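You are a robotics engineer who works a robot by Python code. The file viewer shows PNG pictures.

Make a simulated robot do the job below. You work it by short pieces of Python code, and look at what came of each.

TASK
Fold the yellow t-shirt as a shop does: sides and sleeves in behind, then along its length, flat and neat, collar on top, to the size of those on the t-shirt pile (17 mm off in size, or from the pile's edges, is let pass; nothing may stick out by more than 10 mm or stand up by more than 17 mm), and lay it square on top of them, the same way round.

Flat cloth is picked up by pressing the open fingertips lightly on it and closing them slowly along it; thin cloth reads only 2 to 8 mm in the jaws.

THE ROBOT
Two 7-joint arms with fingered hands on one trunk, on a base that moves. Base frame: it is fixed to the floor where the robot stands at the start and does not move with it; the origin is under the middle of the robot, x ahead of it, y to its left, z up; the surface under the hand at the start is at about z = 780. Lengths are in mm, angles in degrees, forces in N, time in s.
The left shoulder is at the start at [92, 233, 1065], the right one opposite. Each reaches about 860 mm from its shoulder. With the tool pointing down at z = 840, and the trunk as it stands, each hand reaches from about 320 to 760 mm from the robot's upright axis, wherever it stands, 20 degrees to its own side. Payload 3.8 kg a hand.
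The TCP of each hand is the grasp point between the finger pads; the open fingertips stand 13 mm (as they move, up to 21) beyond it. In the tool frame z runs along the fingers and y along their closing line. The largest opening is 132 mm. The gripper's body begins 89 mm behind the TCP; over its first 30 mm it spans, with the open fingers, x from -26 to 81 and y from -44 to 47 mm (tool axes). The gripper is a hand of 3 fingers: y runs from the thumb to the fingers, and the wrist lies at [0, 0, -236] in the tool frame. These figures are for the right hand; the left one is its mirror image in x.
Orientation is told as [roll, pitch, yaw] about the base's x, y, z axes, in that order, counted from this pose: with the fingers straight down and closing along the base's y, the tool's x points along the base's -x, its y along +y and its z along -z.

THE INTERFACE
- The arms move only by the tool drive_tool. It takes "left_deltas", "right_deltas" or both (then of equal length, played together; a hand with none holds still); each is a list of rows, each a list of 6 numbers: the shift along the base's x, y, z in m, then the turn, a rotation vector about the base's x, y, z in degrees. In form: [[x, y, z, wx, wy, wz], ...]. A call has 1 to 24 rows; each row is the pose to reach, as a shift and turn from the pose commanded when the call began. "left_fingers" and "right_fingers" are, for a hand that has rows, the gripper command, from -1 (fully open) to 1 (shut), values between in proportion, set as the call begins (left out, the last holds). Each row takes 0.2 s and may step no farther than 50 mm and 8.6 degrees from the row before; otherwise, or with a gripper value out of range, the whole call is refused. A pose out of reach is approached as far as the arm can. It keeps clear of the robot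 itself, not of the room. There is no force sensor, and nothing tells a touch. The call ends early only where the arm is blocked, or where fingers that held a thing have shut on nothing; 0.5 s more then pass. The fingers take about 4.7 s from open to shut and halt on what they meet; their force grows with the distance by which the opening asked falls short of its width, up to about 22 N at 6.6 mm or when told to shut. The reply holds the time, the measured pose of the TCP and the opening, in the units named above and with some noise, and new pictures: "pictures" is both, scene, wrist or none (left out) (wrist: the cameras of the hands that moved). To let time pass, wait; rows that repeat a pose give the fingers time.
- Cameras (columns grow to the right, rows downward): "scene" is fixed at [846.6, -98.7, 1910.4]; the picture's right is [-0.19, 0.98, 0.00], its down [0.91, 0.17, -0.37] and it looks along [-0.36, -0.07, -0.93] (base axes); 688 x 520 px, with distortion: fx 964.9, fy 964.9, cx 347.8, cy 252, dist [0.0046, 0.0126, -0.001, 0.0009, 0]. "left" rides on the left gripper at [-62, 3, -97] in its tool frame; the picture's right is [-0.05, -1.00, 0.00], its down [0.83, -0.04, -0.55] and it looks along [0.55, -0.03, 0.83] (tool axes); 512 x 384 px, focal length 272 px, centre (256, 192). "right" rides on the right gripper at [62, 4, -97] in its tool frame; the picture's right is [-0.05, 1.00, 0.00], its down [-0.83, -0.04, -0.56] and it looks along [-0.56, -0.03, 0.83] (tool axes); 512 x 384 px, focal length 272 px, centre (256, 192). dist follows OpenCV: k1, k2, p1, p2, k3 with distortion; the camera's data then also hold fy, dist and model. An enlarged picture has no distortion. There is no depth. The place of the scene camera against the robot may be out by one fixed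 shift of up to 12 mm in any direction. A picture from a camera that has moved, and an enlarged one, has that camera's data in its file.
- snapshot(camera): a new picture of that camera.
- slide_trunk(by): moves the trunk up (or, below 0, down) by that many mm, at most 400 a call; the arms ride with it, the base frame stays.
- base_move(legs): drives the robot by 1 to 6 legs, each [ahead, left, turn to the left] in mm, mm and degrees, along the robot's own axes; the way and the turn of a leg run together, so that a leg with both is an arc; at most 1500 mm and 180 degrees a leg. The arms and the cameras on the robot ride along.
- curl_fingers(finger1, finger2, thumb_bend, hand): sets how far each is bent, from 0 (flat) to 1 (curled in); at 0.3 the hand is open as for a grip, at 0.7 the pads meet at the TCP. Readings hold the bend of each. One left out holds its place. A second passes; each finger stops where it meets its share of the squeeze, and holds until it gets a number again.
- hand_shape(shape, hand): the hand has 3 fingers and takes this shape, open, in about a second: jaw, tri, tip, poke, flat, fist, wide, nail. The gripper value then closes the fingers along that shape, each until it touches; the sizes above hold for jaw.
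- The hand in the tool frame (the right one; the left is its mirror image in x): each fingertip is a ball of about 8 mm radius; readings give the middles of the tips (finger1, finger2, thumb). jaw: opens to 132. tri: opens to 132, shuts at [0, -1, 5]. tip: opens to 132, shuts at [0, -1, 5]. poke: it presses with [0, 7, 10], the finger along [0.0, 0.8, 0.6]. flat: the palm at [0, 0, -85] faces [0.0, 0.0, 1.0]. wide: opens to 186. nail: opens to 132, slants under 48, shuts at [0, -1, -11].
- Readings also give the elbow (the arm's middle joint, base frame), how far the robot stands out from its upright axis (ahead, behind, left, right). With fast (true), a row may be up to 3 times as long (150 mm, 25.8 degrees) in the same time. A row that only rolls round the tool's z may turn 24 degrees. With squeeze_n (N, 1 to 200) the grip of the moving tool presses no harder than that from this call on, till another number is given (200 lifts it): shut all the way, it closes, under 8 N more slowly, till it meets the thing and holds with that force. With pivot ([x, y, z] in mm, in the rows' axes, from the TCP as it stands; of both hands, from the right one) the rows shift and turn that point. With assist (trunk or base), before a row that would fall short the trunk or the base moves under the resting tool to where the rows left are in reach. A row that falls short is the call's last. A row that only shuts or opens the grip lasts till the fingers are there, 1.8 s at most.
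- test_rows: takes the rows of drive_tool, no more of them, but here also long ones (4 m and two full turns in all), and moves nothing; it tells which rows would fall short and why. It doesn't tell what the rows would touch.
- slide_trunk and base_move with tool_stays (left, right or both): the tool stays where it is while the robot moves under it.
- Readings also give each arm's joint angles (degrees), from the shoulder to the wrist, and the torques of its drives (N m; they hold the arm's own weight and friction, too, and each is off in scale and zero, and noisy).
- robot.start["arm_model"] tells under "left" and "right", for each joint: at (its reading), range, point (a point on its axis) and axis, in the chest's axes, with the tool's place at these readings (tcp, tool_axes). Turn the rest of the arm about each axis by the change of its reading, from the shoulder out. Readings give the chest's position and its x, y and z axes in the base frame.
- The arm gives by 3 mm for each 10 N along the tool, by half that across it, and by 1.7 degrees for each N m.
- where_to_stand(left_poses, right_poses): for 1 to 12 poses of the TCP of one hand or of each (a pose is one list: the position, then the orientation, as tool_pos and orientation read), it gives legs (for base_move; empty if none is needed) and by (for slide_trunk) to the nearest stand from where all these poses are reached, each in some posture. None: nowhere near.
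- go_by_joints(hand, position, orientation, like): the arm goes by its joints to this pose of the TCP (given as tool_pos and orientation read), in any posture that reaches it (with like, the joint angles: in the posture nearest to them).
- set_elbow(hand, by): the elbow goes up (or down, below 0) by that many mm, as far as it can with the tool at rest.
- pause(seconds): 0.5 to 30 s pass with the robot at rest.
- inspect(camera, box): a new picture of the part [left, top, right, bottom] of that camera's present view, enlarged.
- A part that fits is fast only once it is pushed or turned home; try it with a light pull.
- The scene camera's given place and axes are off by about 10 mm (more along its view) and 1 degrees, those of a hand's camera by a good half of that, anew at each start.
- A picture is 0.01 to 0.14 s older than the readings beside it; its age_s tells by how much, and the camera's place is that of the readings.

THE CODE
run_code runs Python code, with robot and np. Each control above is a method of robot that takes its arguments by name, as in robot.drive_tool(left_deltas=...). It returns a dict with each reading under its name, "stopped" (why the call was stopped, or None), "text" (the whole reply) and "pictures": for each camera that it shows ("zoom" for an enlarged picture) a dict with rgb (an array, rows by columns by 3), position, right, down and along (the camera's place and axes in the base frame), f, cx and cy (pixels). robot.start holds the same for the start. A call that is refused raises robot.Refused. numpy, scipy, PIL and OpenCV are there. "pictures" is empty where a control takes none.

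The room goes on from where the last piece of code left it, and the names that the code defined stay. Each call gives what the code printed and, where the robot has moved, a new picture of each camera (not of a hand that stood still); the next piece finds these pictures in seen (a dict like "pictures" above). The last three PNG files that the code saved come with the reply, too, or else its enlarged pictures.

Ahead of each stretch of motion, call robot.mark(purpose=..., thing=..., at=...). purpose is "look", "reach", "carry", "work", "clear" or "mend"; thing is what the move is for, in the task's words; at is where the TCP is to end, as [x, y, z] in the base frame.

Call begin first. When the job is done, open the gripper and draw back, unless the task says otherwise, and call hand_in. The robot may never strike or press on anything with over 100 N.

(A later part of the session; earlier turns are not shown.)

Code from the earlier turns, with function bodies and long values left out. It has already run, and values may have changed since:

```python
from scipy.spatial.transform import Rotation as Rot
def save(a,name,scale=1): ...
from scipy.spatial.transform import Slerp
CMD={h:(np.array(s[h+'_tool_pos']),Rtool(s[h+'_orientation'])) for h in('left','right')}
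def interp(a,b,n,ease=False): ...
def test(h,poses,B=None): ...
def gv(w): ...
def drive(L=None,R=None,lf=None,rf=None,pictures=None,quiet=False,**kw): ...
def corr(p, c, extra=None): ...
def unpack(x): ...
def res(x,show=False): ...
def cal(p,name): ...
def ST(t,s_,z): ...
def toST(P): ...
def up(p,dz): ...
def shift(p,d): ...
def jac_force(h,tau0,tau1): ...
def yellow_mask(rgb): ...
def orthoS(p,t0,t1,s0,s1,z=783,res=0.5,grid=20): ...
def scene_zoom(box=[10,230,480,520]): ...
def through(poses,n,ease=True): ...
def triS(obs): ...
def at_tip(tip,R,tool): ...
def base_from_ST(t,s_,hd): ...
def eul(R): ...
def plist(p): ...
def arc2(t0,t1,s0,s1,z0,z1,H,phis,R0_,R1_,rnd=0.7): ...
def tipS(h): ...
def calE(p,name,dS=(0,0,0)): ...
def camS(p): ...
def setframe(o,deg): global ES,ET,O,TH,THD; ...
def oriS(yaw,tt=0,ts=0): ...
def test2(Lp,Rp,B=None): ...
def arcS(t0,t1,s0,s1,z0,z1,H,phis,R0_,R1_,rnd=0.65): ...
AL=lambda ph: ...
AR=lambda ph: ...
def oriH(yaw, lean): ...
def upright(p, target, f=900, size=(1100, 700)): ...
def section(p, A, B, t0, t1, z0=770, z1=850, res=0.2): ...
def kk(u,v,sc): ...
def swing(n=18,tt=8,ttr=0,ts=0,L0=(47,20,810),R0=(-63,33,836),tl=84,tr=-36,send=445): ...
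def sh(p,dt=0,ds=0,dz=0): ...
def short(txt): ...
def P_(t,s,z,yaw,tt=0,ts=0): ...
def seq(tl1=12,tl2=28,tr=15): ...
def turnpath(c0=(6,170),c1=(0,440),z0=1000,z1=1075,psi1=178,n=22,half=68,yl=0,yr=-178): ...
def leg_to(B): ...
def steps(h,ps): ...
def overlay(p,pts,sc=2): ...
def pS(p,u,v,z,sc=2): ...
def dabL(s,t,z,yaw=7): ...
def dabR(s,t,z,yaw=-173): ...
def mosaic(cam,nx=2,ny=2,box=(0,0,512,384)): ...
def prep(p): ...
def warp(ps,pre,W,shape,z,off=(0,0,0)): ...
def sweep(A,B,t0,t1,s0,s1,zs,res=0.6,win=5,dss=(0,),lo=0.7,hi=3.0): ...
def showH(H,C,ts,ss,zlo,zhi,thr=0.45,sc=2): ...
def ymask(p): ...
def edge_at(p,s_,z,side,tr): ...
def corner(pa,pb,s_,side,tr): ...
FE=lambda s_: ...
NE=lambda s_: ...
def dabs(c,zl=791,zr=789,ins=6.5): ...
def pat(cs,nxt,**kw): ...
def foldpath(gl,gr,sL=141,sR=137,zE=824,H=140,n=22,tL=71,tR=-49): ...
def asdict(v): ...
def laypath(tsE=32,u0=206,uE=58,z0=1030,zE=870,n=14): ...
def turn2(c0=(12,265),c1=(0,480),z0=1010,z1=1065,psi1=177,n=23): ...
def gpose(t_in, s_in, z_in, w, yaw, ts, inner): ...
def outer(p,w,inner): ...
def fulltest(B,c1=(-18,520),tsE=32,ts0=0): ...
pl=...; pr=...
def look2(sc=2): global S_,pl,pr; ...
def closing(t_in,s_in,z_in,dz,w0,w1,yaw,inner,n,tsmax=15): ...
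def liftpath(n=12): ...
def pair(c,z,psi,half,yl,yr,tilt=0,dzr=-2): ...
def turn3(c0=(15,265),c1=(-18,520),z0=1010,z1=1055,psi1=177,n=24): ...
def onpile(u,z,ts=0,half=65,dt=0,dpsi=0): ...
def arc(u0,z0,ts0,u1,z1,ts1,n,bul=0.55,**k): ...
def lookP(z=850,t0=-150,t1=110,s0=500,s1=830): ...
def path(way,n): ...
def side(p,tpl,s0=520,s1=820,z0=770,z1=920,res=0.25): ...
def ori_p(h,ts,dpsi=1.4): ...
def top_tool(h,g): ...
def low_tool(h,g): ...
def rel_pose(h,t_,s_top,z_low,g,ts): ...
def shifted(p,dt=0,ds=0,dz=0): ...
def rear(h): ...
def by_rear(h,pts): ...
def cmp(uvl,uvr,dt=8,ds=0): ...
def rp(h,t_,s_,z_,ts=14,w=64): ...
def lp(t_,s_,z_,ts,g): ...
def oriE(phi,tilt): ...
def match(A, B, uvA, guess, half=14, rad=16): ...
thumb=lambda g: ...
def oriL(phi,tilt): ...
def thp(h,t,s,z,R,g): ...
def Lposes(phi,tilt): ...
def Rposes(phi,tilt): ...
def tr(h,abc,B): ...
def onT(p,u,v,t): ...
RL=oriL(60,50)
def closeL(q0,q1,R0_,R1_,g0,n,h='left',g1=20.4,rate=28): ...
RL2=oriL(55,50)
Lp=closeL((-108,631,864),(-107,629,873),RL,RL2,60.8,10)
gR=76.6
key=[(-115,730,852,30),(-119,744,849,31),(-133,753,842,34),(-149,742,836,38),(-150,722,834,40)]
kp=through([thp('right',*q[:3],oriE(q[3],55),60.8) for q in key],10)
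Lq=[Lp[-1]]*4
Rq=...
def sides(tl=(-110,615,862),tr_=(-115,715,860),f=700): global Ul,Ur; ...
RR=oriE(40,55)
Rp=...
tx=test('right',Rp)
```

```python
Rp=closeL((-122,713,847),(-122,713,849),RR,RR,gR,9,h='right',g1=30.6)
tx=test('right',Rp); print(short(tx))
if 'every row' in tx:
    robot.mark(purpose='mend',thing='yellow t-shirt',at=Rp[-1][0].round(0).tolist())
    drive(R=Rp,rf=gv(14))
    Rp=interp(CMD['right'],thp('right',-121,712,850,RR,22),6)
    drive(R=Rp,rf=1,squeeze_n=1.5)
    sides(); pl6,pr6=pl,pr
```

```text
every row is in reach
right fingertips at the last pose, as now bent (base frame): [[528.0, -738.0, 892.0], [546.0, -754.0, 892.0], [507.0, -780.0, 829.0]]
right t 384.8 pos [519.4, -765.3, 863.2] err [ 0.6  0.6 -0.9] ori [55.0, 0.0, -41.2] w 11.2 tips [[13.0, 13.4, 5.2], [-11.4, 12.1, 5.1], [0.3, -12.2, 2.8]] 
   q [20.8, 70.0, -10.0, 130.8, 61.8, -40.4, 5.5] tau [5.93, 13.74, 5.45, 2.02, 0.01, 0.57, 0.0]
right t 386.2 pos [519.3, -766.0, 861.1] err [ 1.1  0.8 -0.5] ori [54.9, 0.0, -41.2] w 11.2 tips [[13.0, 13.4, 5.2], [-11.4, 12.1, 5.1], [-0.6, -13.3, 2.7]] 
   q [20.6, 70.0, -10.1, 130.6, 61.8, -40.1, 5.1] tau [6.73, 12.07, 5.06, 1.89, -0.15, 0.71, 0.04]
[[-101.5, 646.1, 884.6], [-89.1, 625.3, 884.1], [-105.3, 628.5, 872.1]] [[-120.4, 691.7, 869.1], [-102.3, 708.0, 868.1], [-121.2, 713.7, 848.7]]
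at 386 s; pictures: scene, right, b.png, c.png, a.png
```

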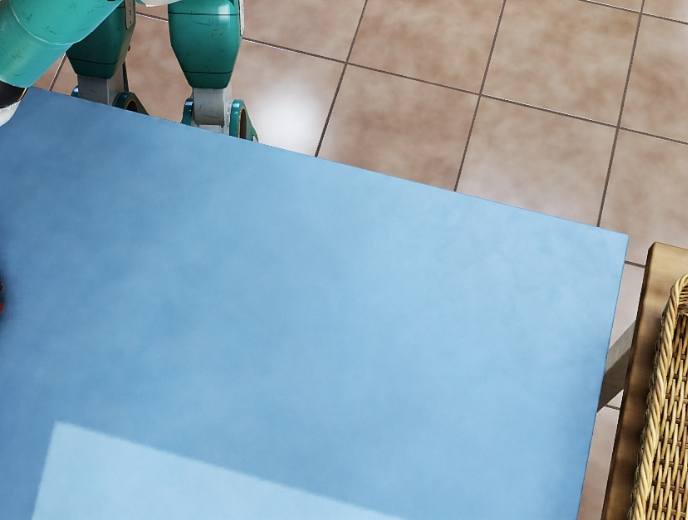

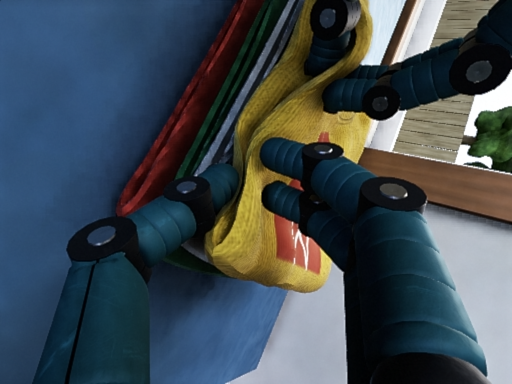

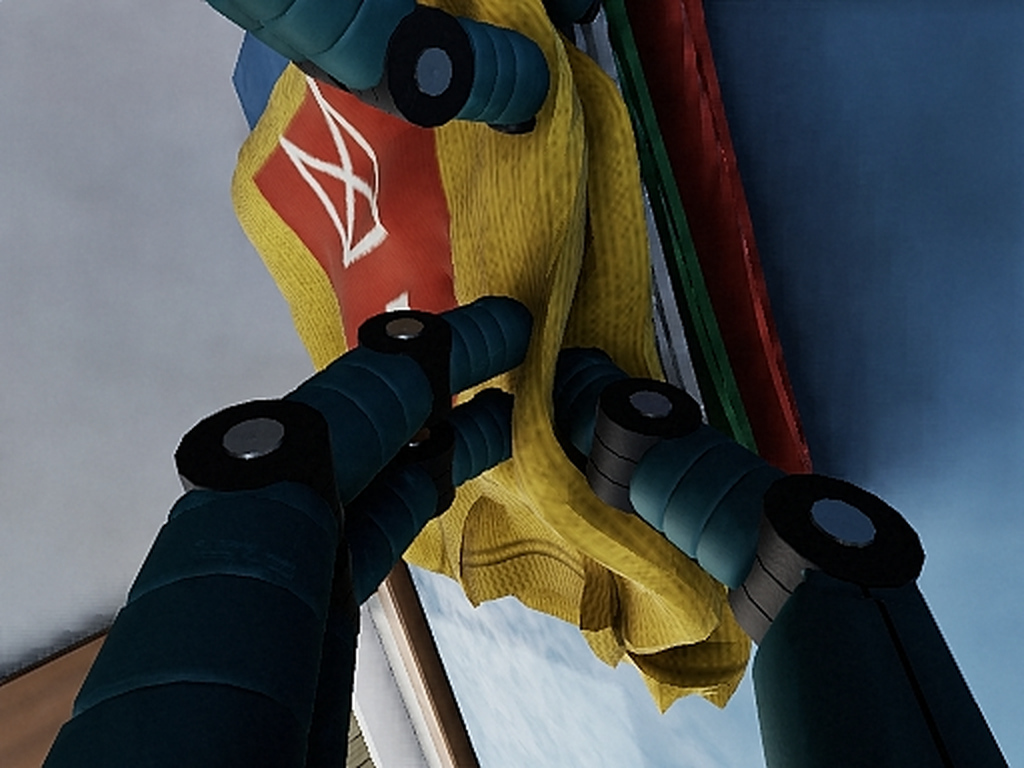

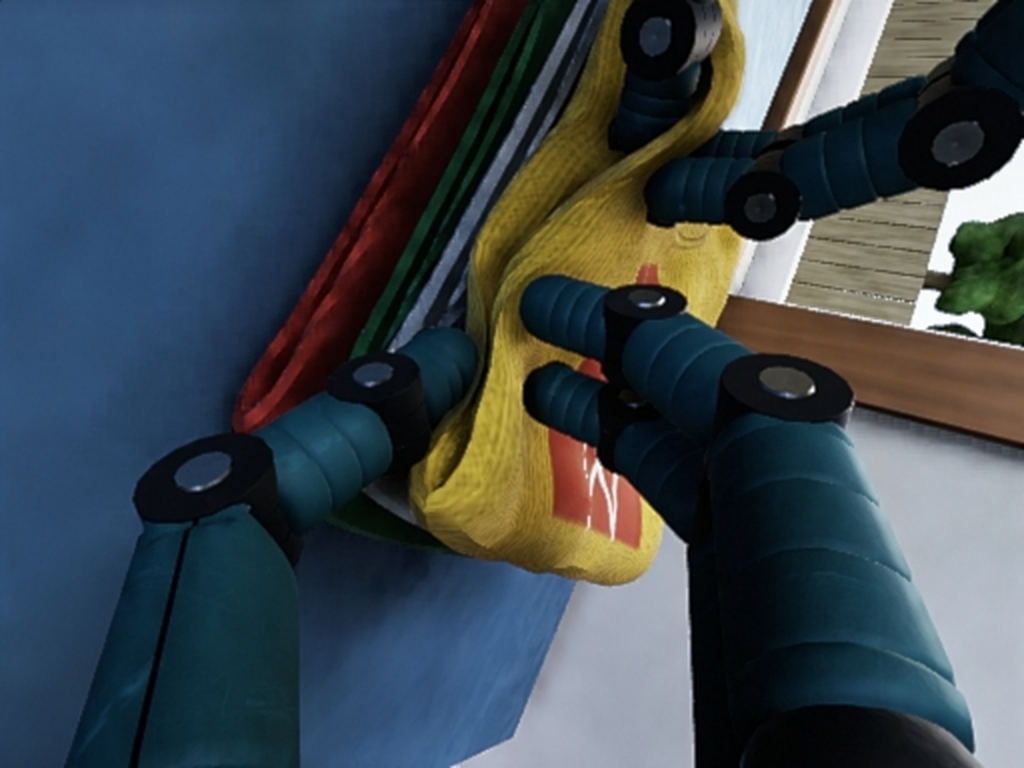

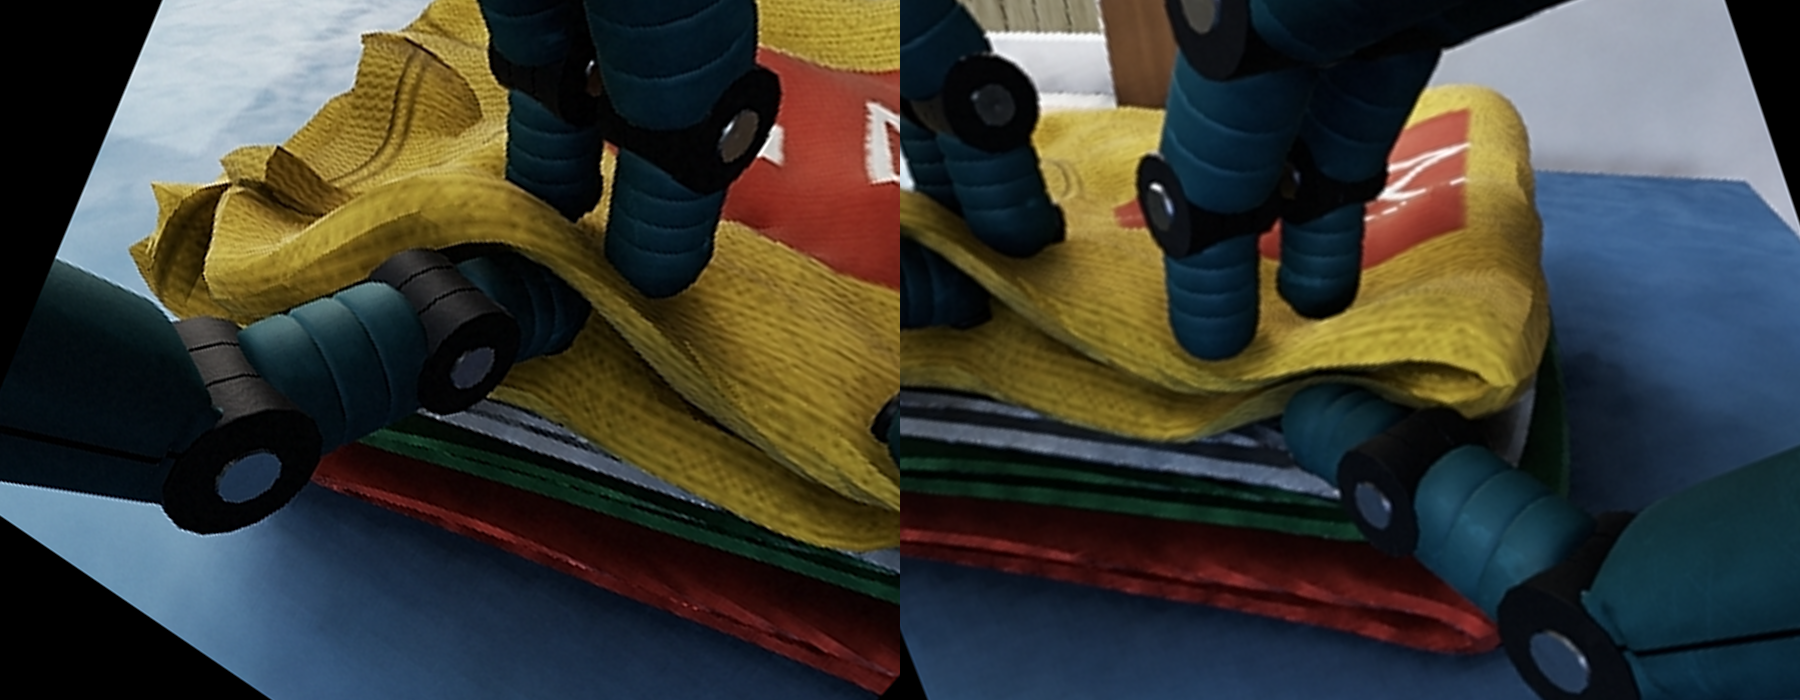

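```python
Lp=interp(CMD['left'],sh(CMD['left'],0,-14,4),8,True); Rp=interp(CMD['right'],sh(CMD['right'],2,12,2),8,True)
tx=test2(Lp,Rp); print(tx)
if 'every row' in tx:
    robot.mark(purpose='work',thing='yellow t-shirt',at=Lp[-1][0].round(0).tolist())
    drive(L=Lp,R=Rp); sides(); pl7,pr7=pl,pr
```

```text
every row is in reach
left t 388.1 pos [535.0, -673.7, 886.4] err [ 0.2  0.2 -1.3] ori [49.9, 0.0, -126.1] w 0.0 tips [[-11.6, 8.3, 7.3], [12.5, 6.8, 6.3], [0.6, -9.8, 5.3]] 
   q [141.8, 26.0, -127.0, 116.1, 19.1, -40.3, 131.4] tau [8.65, 8.8, 2.39, -0.11, -0.21, -0.46, -0.03]
right t 388.1 pos [520.8, -778.1, 862.9] err [ 0.9  0.7 -0.7] ori [55.0, 0.1, -41.2] w 11.2 tips [[13.0, 13.4, 5.2], [-11.4, 12.1, 5.1], [-0.6, -13.3, 2.7]] 
   q [18.7, 72.3, -8.5, 129.7, 65.3, -37.8, 2.7] tau [6.32, 13.97, 5.71, 2.11, -0.09, 0.72, -0.02]
[[-102.0, 632.4, 888.0], [-89.6, 611.6, 887.5], [-105.8, 614.8, 875.5]] [[-118.7, 703.8, 870.9], [-100.6, 720.1, 869.9], [-119.5, 725.8, 850.5]]
at 388 s; pictures: scene, right, left, b.png, c.png, a.png
```

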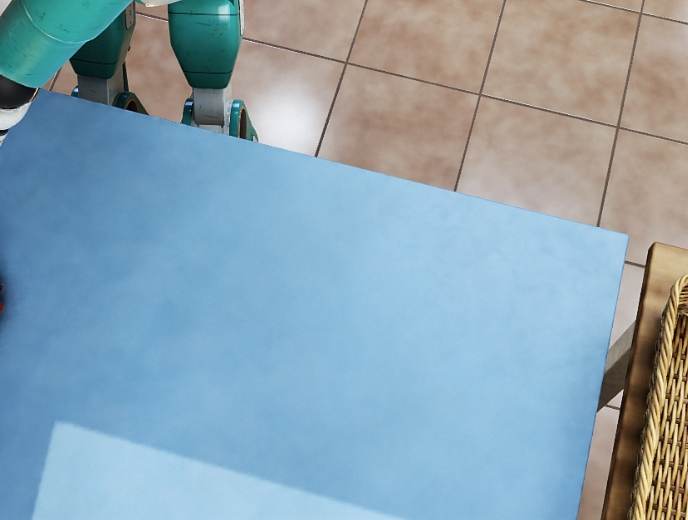

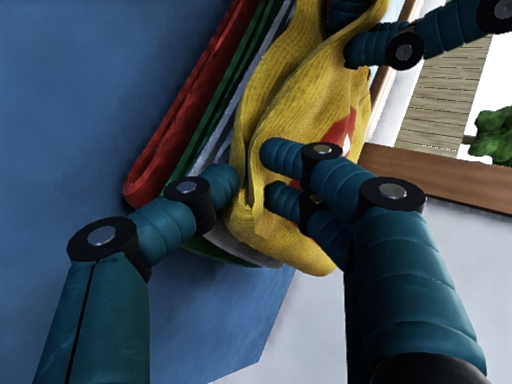

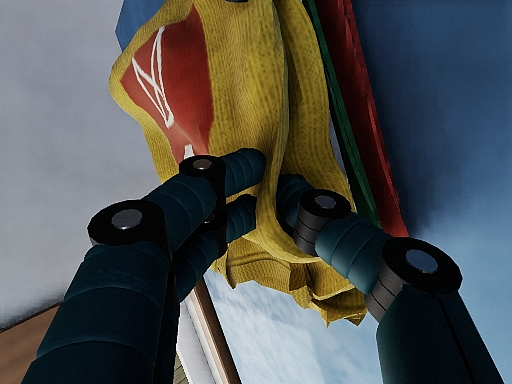

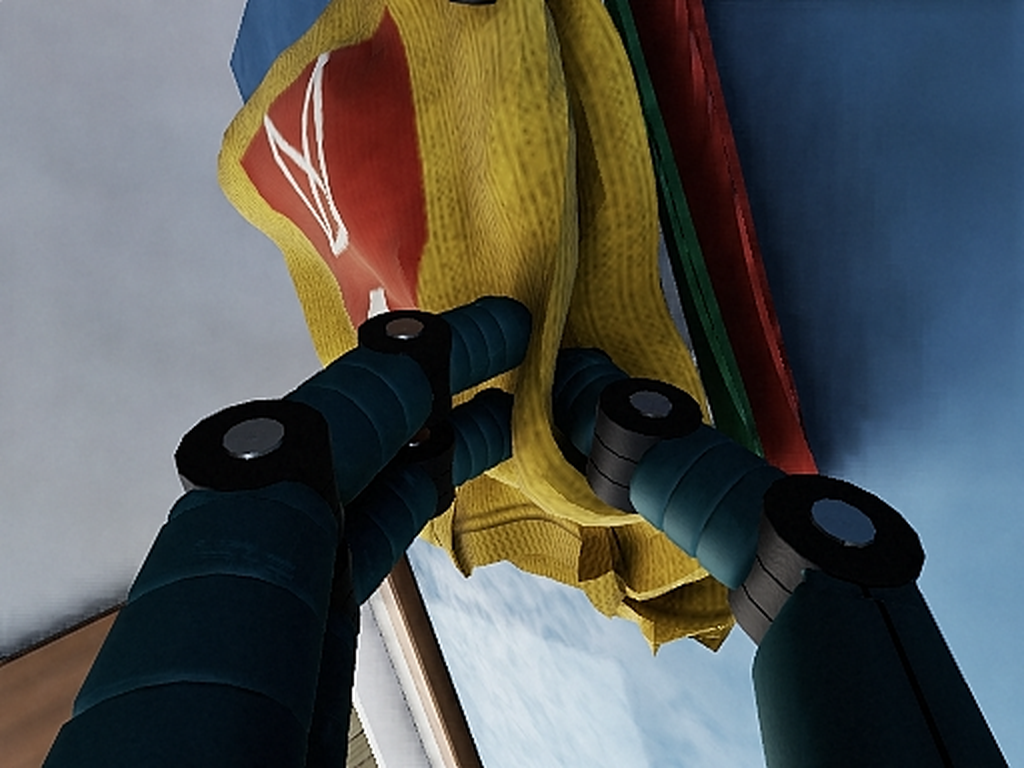

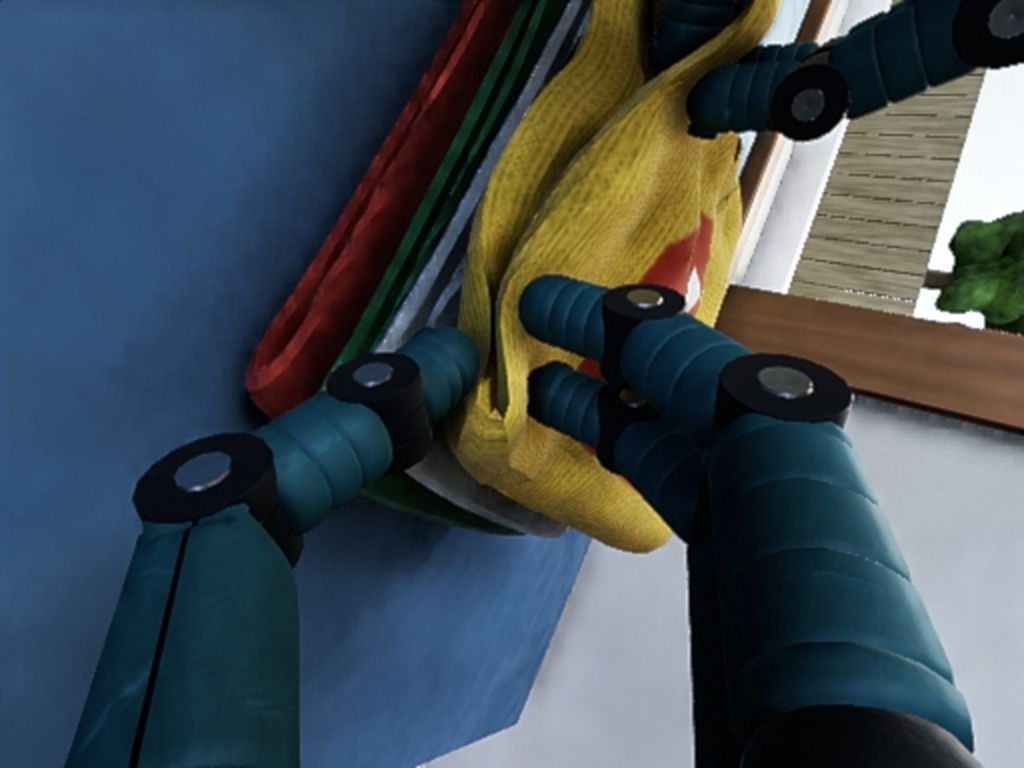

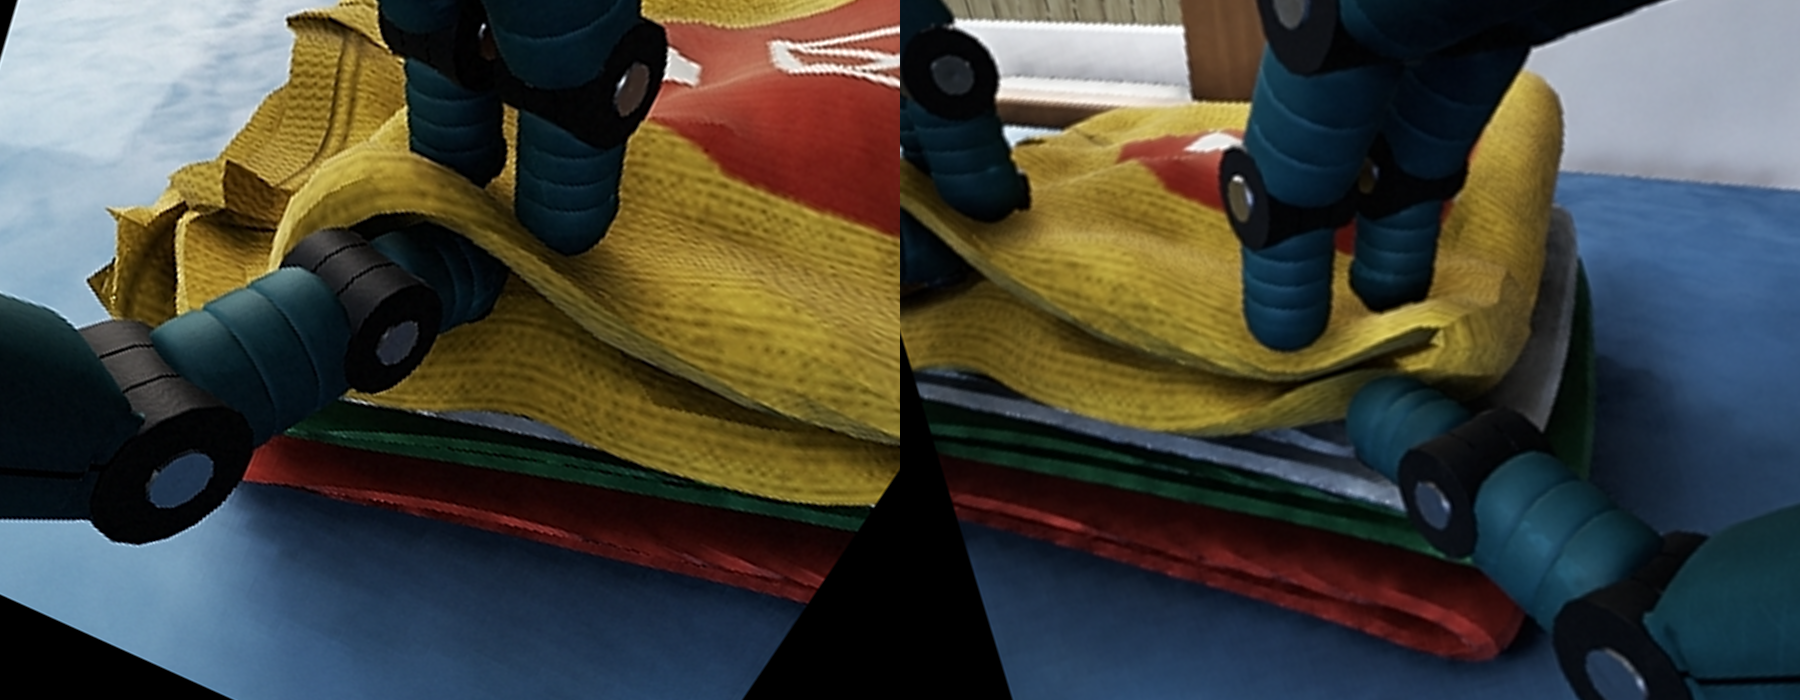

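```python
for nm,p,uvs in (('before',pl6,[(665,712),(724,708),(617,668),(478,608)]),('after',pl7,[(655,653),(718,651),(615,617),(470,577)])):
    print(nm,[pS(p,u,v,z).tolist() for (u,v),z in zip(uvs,(870,860,866,866))])
print('fold corner',pS(pr6,432,505,862),pS(pr7,495,418,866),pS(pr7,455,455,855))
a=orthoS(pl6,-150,40,520,720,z=858,res=0.3); b=orthoS(pl7,-150,40,520,720,z=858,res=0.3); save(np.hstack([a,b]),'a.png')
z=robot.inspect(camera='right',box=[170,120,330,280])['pictures']['zoom']; zr3=cal(z,'right')
U=upright(zr3,ST(-115,733,860),f=1100,size=(1200,800)); save(U['rgb'],'b.png')
z=robot.inspect(camera='left',box=[200,200,400,350])['pictures']['zoom']; zl3=cal(z,'left')
U=upright(zl3,ST(-95,570,862),f=1300,size=(1100,800)); save(U['rgb'],'c.png')
```

```text
before [[-92.6, 541.1, 870.0], [-102.8, 539.3, 860.0], [-73.0, 543.8, 866.0], [7.6, 542.3, 866.0]]
after [[-92.6, 541.7, 870.0], [-104.0, 539.4, 860.0], [-75.9, 544.9, 866.0], [11.8, 539.7, 866.0]]
fold corner [-123.3  741.8  862. ] [-116.7  731.8  866. ] [-108.2  742.8  855. ]
at 391 s; pictures: a.png, b.png, c.png
```

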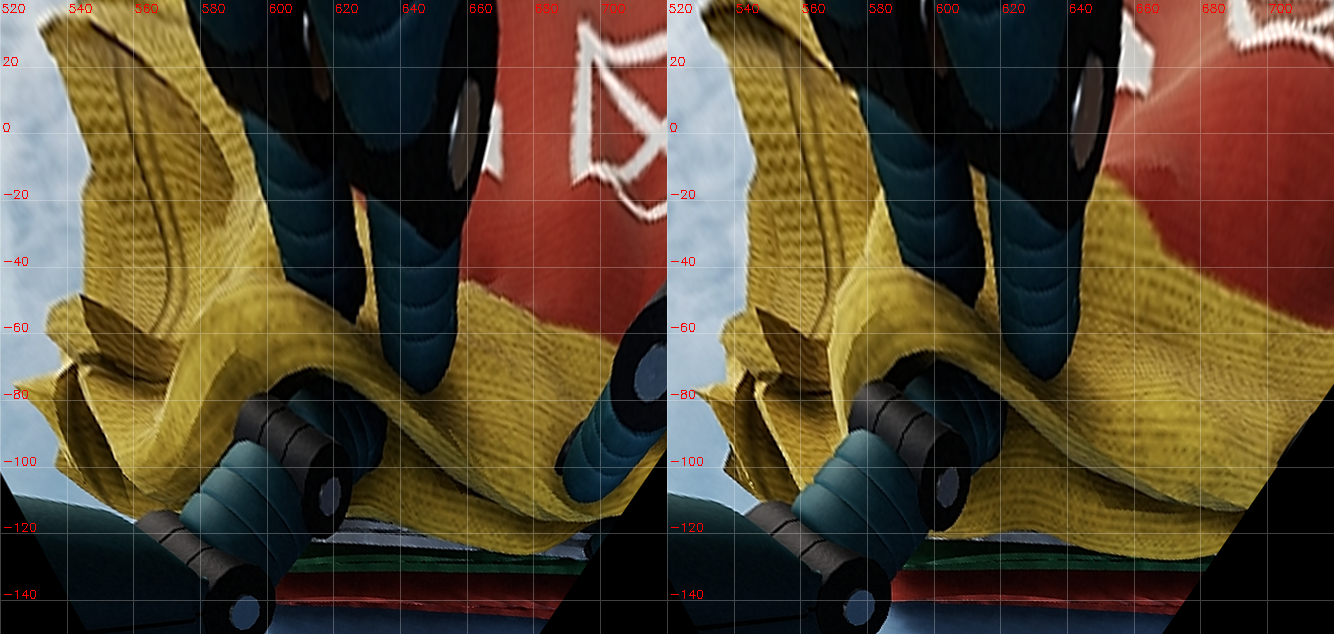

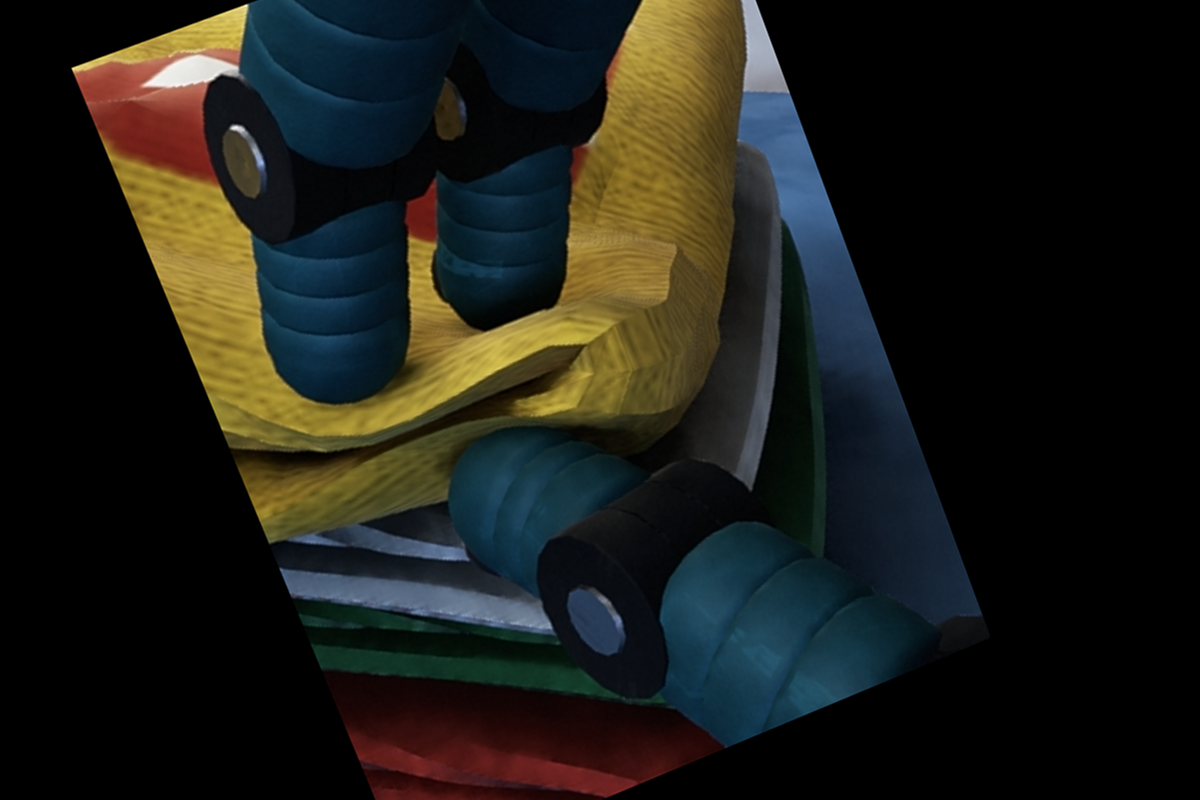

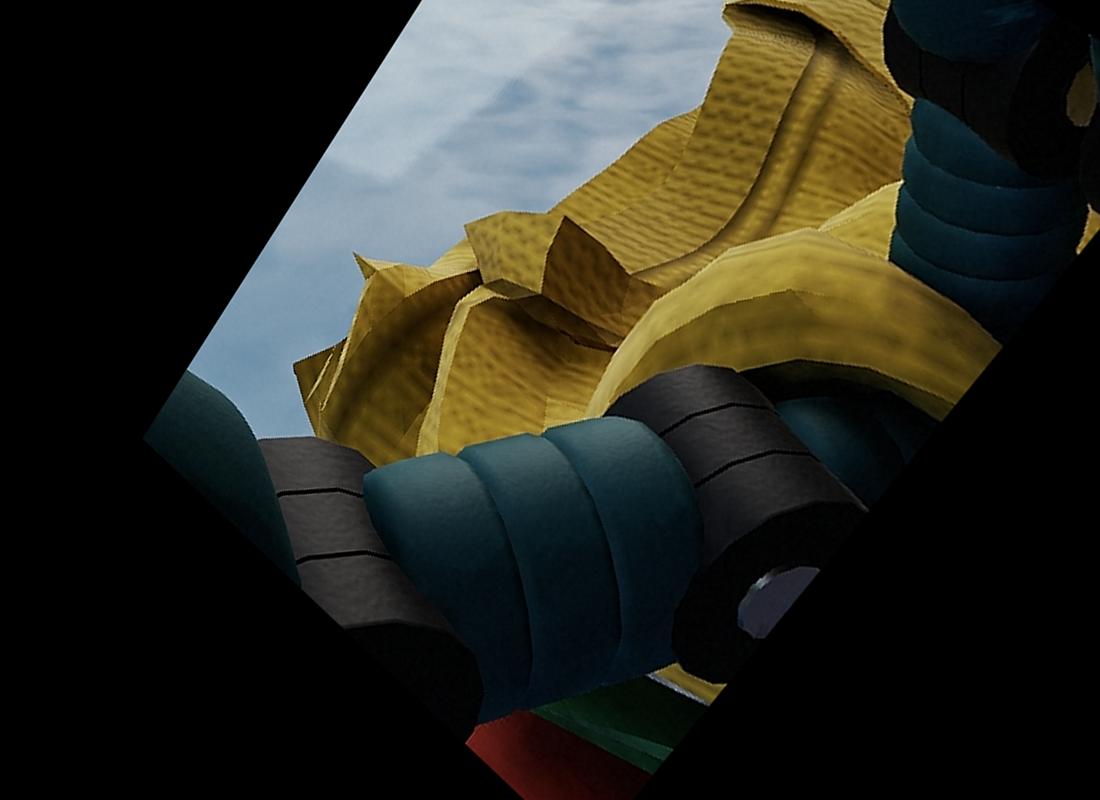

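```python
Rp=interp(CMD['right'],sh(CMD['right'],3,10,1),5,True)
tx=test('right',Rp); print(short(tx))
if 'every row' in tx:
    robot.mark(purpose='work',thing='yellow t-shirt',at=Rp[-1][0].round(0).tolist())
    drive(R=Rp); sides(tr_=(-115,730,860)); pl8,pr8=pl,pr
    print([pS(pl,u,v,z).tolist() for (u,v),z in zip([(655,653),(718,651)],(870,860))])
```

```text
every row is in reach
right fingertips at the last pose, as now bent (base frame): [[522.0, -772.0, 872.0], [540.0, -788.0, 871.0], [521.0, -792.0, 852.0]]
right t 395.2 pos [523.5, -788.6, 864.0] err [ 0.8  0.3 -0.6] ori [55.0, 0.0, -41.2] w 11.2 tips [[13.0, 13.4, 5.2], [-11.4, 12.1, 5.1], [-0.6, -13.3, 2.7]] 
   q [17.3, 74.1, -7.4, 128.6, 68.7, -35.9, 0.1] tau [6.53, 13.9, 5.6, 1.36, 0.01, 0.79, -0.04]
[[-101.8, 632.4, 888.2], [-89.5, 611.6, 887.7], [-105.7, 614.8, 875.7]] [[-115.8, 714.2, 872.0], [-97.7, 730.5, 871.0], [-116.6, 736.2, 851.6]]
[[-92.4, 541.6, 870.0], [-103.8, 539.3, 860.0]]
at 395 s; pictures: scene, right, b.png, c.png, a.png
```

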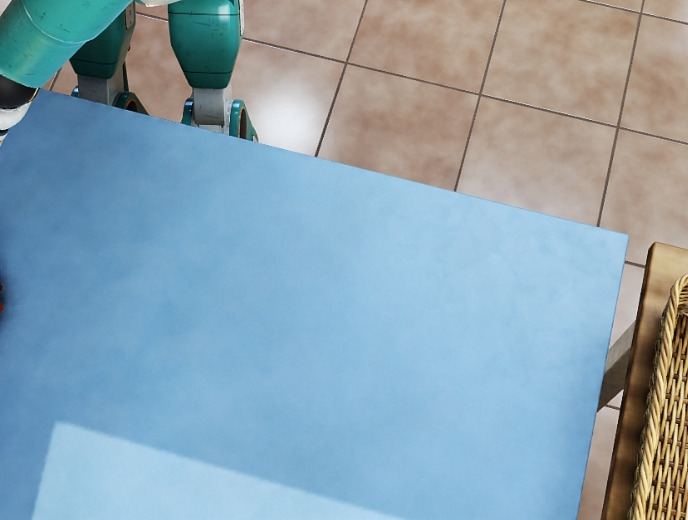

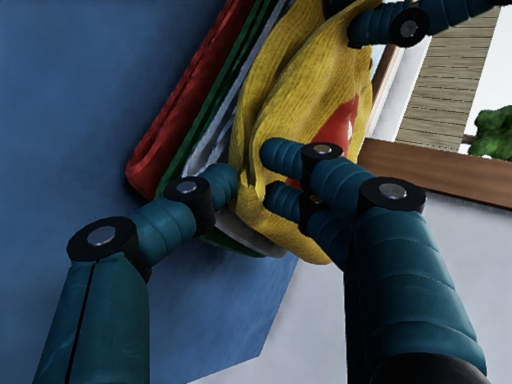

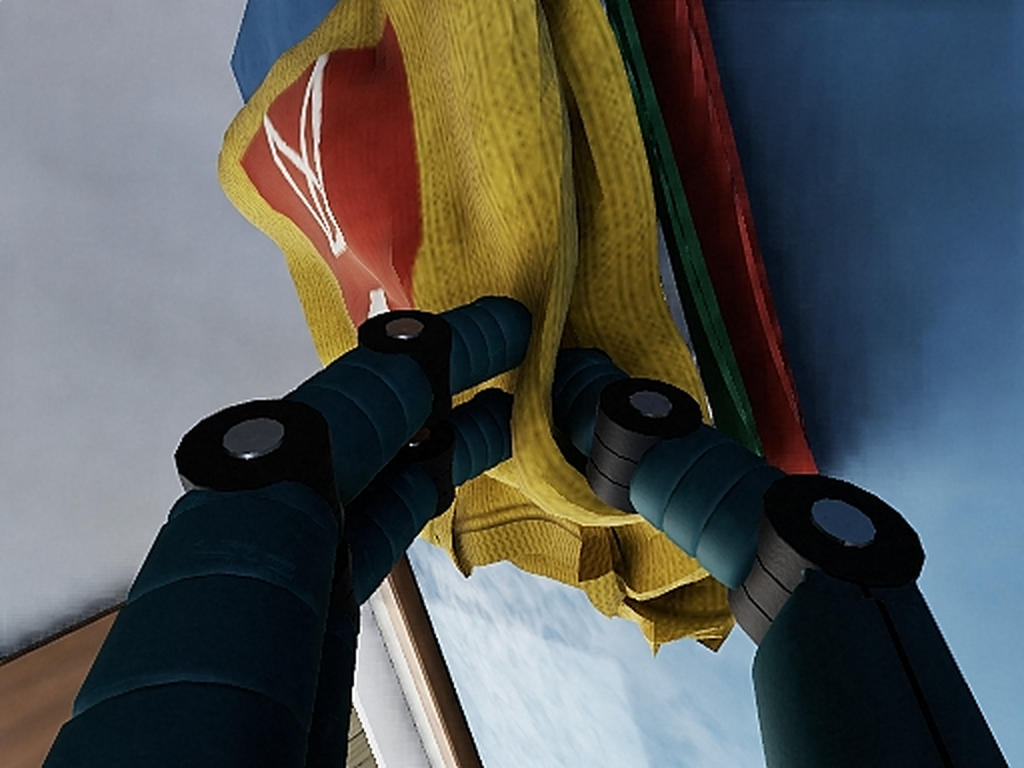

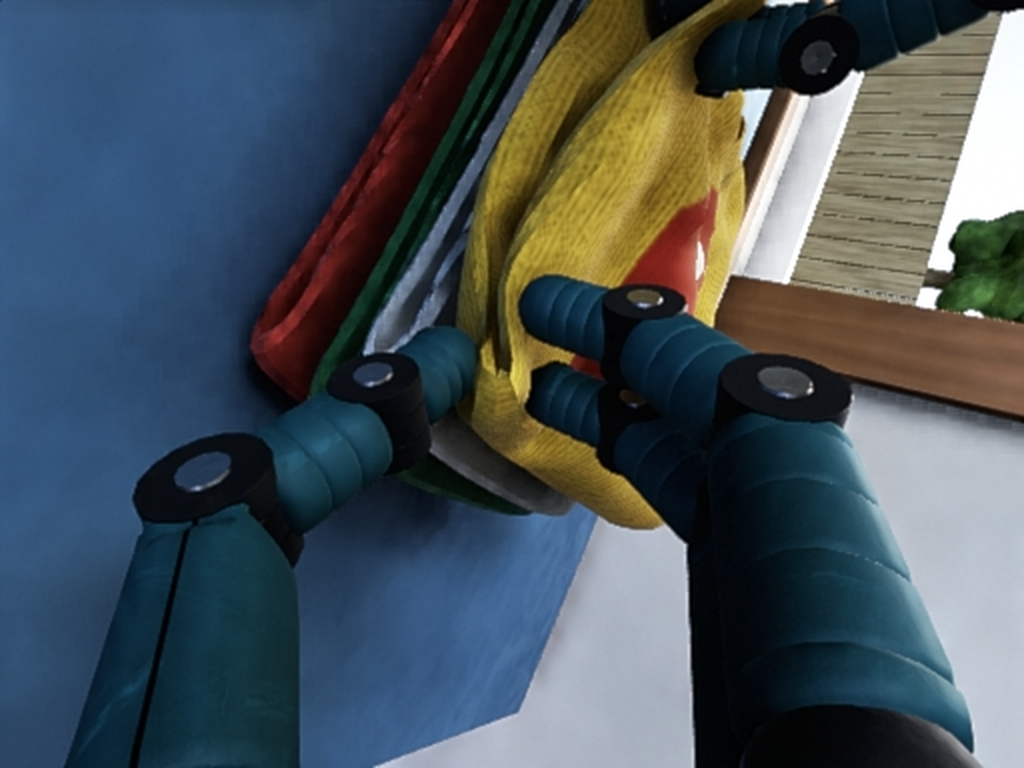

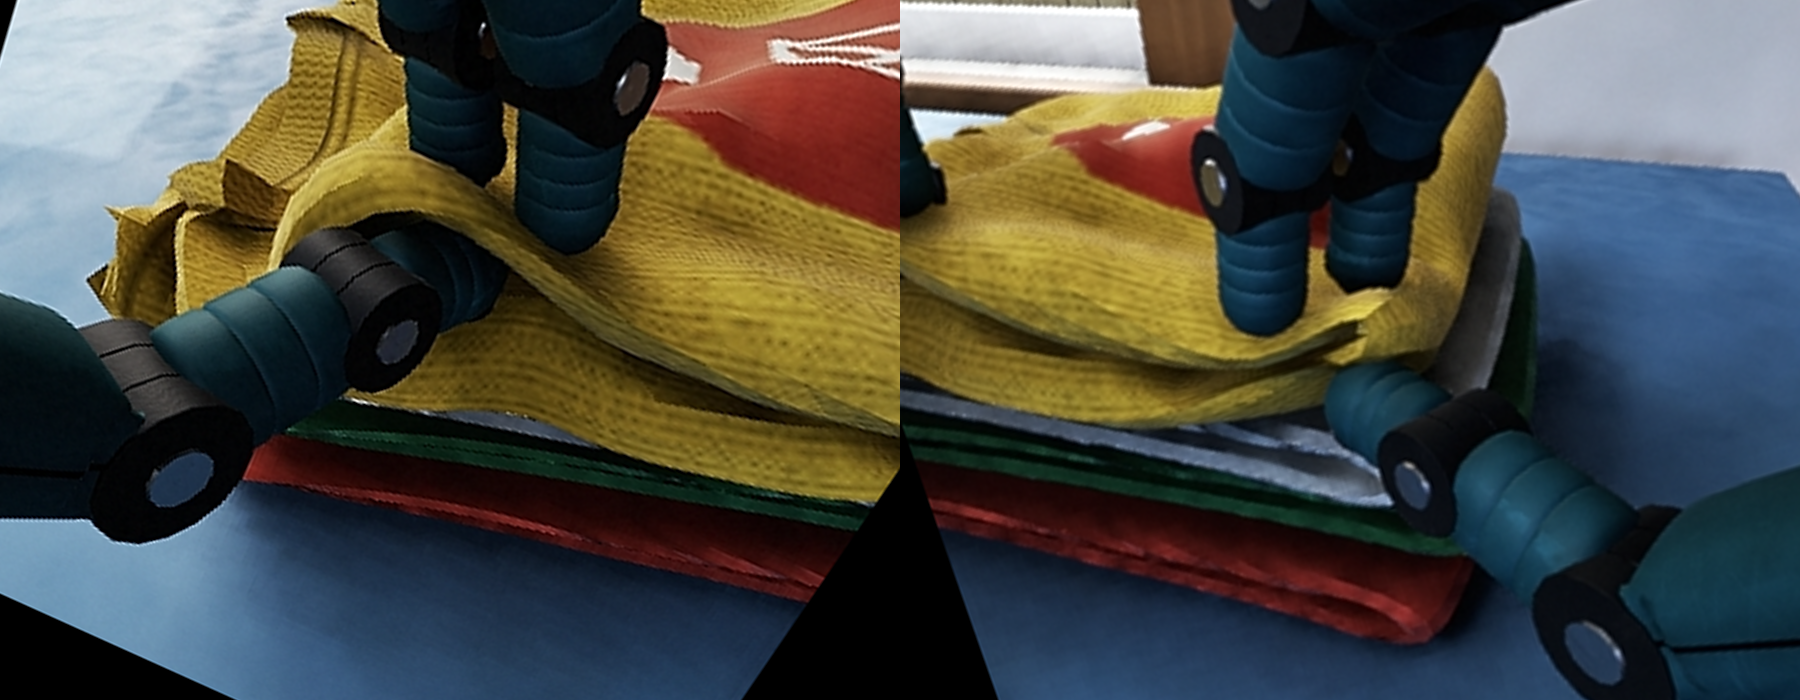

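```python
Rp=interp(CMD['right'],thp('right',-114,731,851.5,RR,19),5)
tx=test('right',Rp); print(short(tx))
if 'every row' in tx:
    robot.mark(purpose='work',thing='yellow t-shirt',at=Rp[-1][0].round(0).tolist())
    drive(R=Rp,rf=1,squeeze_n=14)
    sides(tr_=(-115,730,860)); pl9,pr9=pl,pr
```

```text
every row is in reach
right fingertips at the last pose, as now bent (base frame): [[524.0, -770.0, 869.0], [542.0, -786.0, 868.0], [522.0, -790.0, 849.0]]
right t 396.4 pos [525.1, -786.7, 861.3] err [ 0.9 -0.1 -0.6] ori [54.9, 0.0, -41.1] w 9.6 tips [[12.3, 11.0, 4.1], [-12.6, 11.1, 3.6], [-0.2, -10.0, 2.3]] 
   q [18.1, 73.5, -8.2, 128.2, 68.1, -36.2, 0.1] tau [7.02, 13.05, 5.35, 1.73, 0.03, 0.62, 0.0]
[[-101.8, 632.4, 888.1], [-89.5, 611.6, 887.6], [-105.7, 614.8, 875.6]] [[-115.2, 714.5, 867.9], [-96.4, 730.7, 868.3], [-114.3, 732.9, 851.8]]
at 396 s; pictures: scene, b.png, c.png, a.png
```

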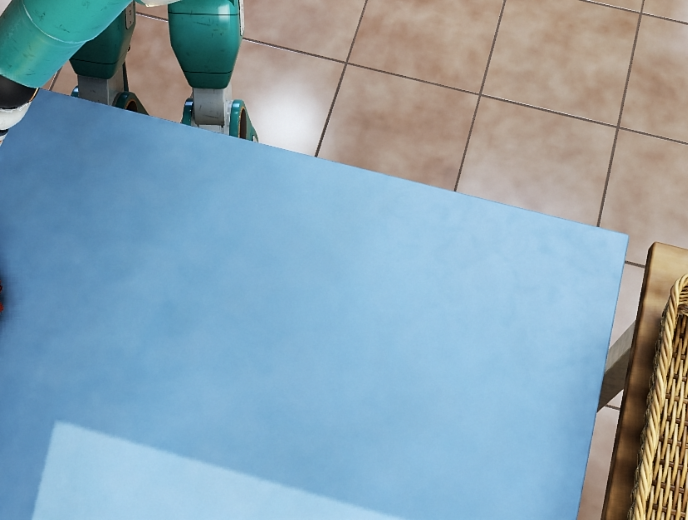

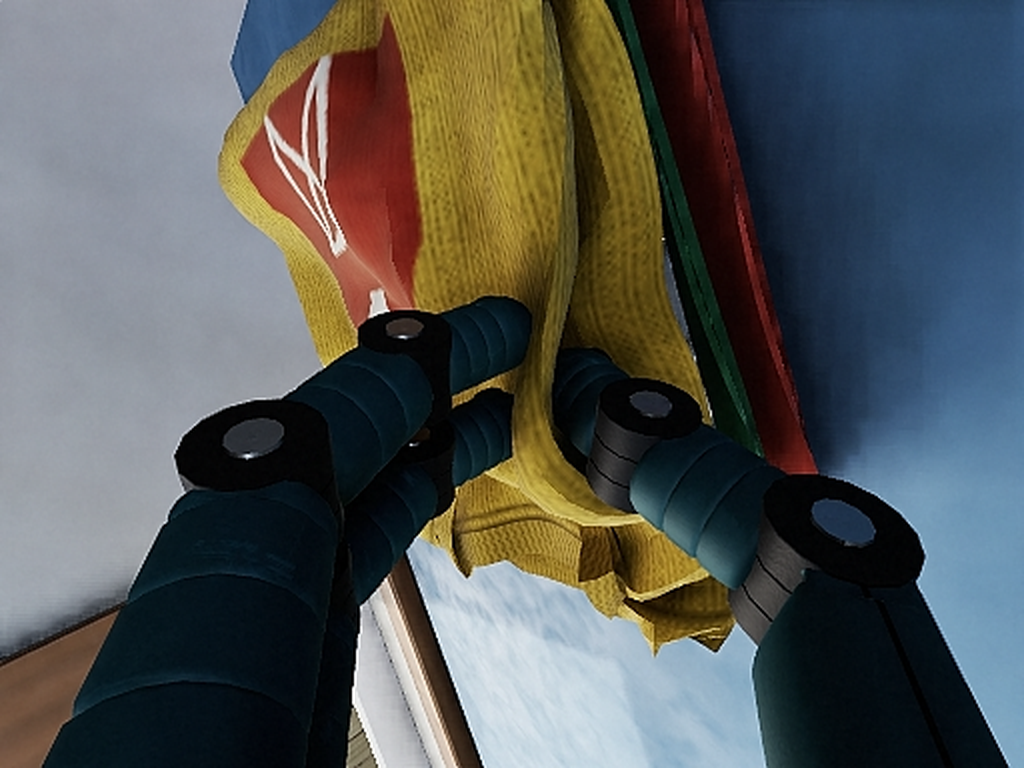

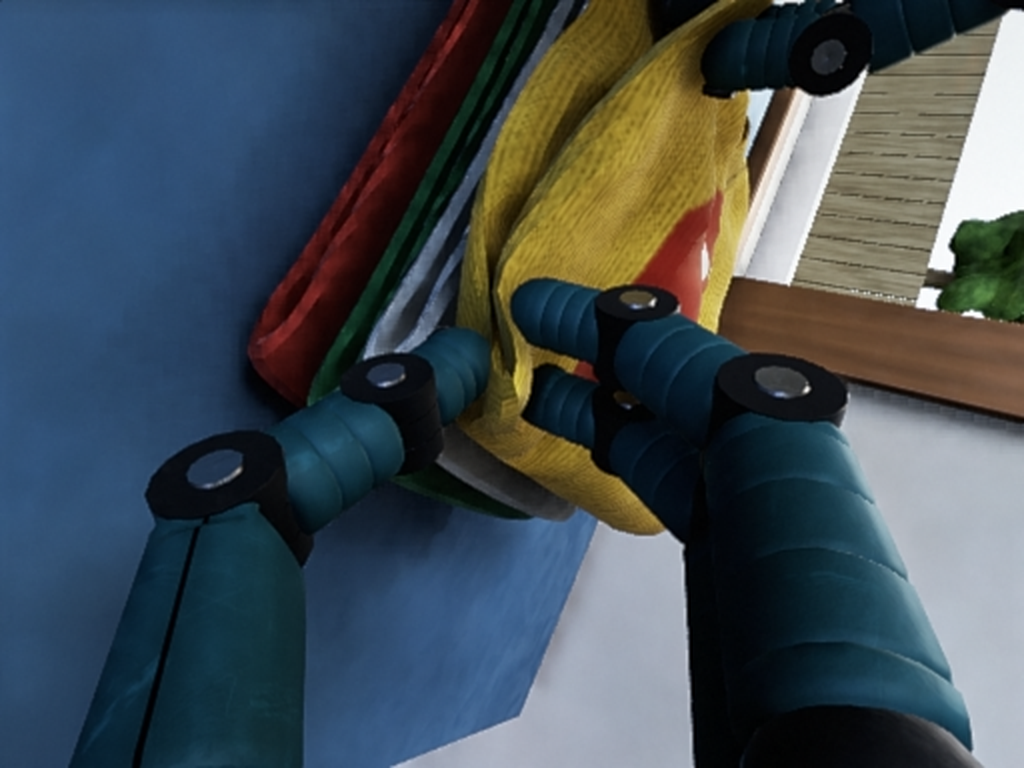

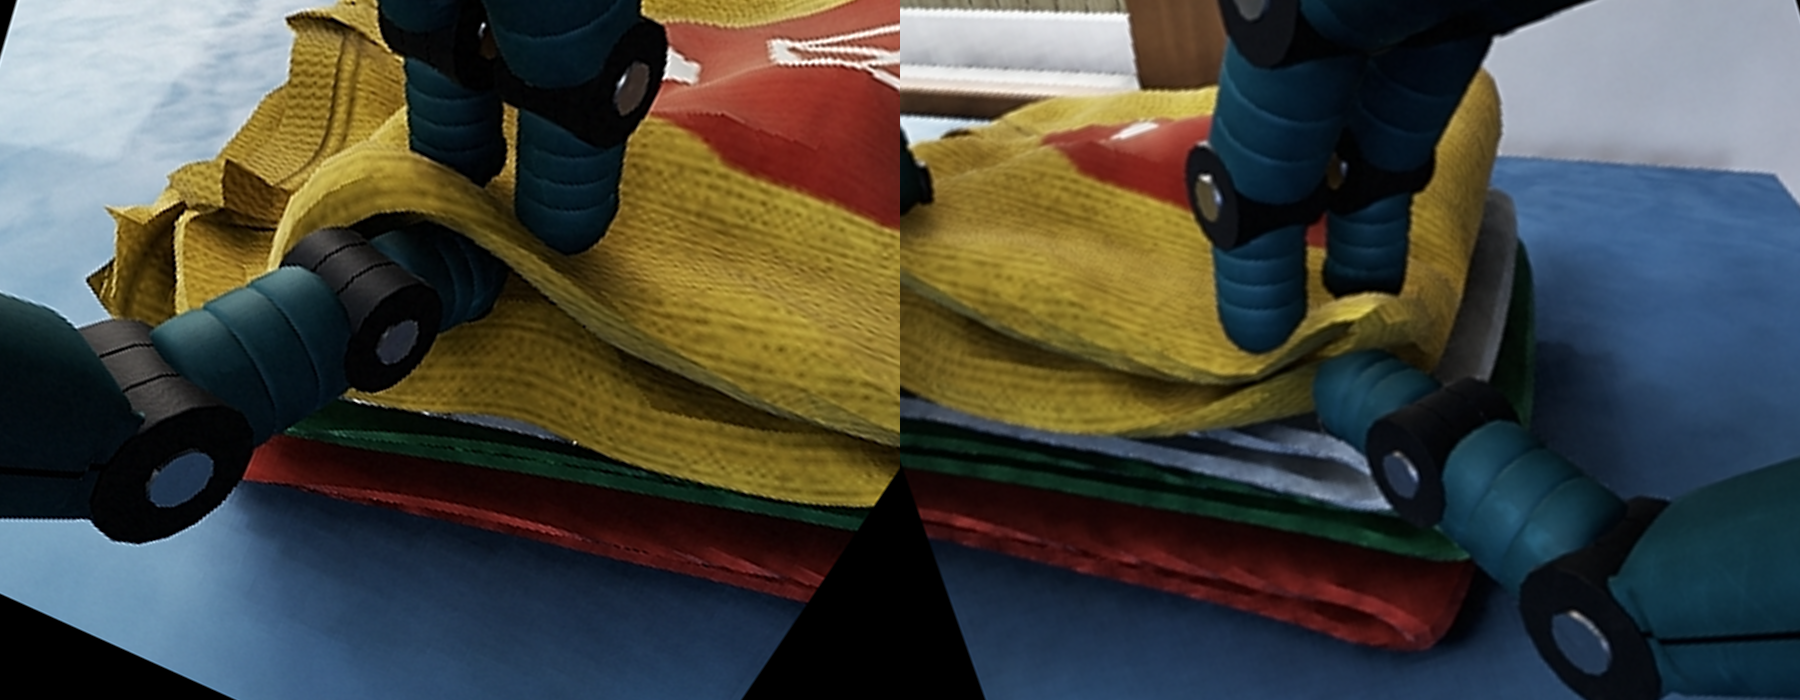

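```python
Lp=interp(CMD['left'],sh(CMD['left'],1,18,0),7,True); Rp=interp(CMD['right'],sh(CMD['right'],1,21,0),7,True)
tx=test2(Lp,Rp); print(tx)
if 'every row' in tx:
    robot.mark(purpose='work',thing='yellow t-shirt',at=Rp[-1][0].round(0).tolist())
    drive(L=Lp,R=Rp); sides(tr_=(-115,730,860)); pl10,pr10=pl,pr
```

```text
every row is in reach
left t 398.4 pos [536.1, -691.9, 887.0] err [ 0.6 -0.  -0.7] ori [49.9, 0.0, -126.0] w 0.0 tips [[-11.6, 8.3, 7.3], [12.5, 6.8, 6.3], [0.6, -9.8, 5.3]] 
   q [142.1, 23.4, -125.9, 113.6, 21.8, -40.0, 130.7] tau [8.71, 8.4, 2.86, -0.69, -0.05, -0.46, 0.0]
right t 398.4 pos [525.7, -807.0, 861.9] err [0.9 0.6 0. ] ori [55.0, 0.0, -41.1] w 9.6 tips [[12.3, 11.0, 4.1], [-12.6, 11.1, 3.6], [-0.2, -10.0, 2.3]] 
   q [14.3, 76.7, -5.6, 126.5, 74.7, -32.6, -5.4] tau [6.11, 13.75, 5.74, 1.11, -0.18, 0.34, 0.03]
[[-100.5, 650.5, 888.6], [-88.1, 629.8, 888.1], [-104.3, 633.0, 876.1]] [[-114.2, 734.7, 868.6], [-95.4, 751.0, 868.9], [-113.3, 753.1, 852.4]]
at 398 s; pictures: scene, right, left, b.png, c.png, a.png
```

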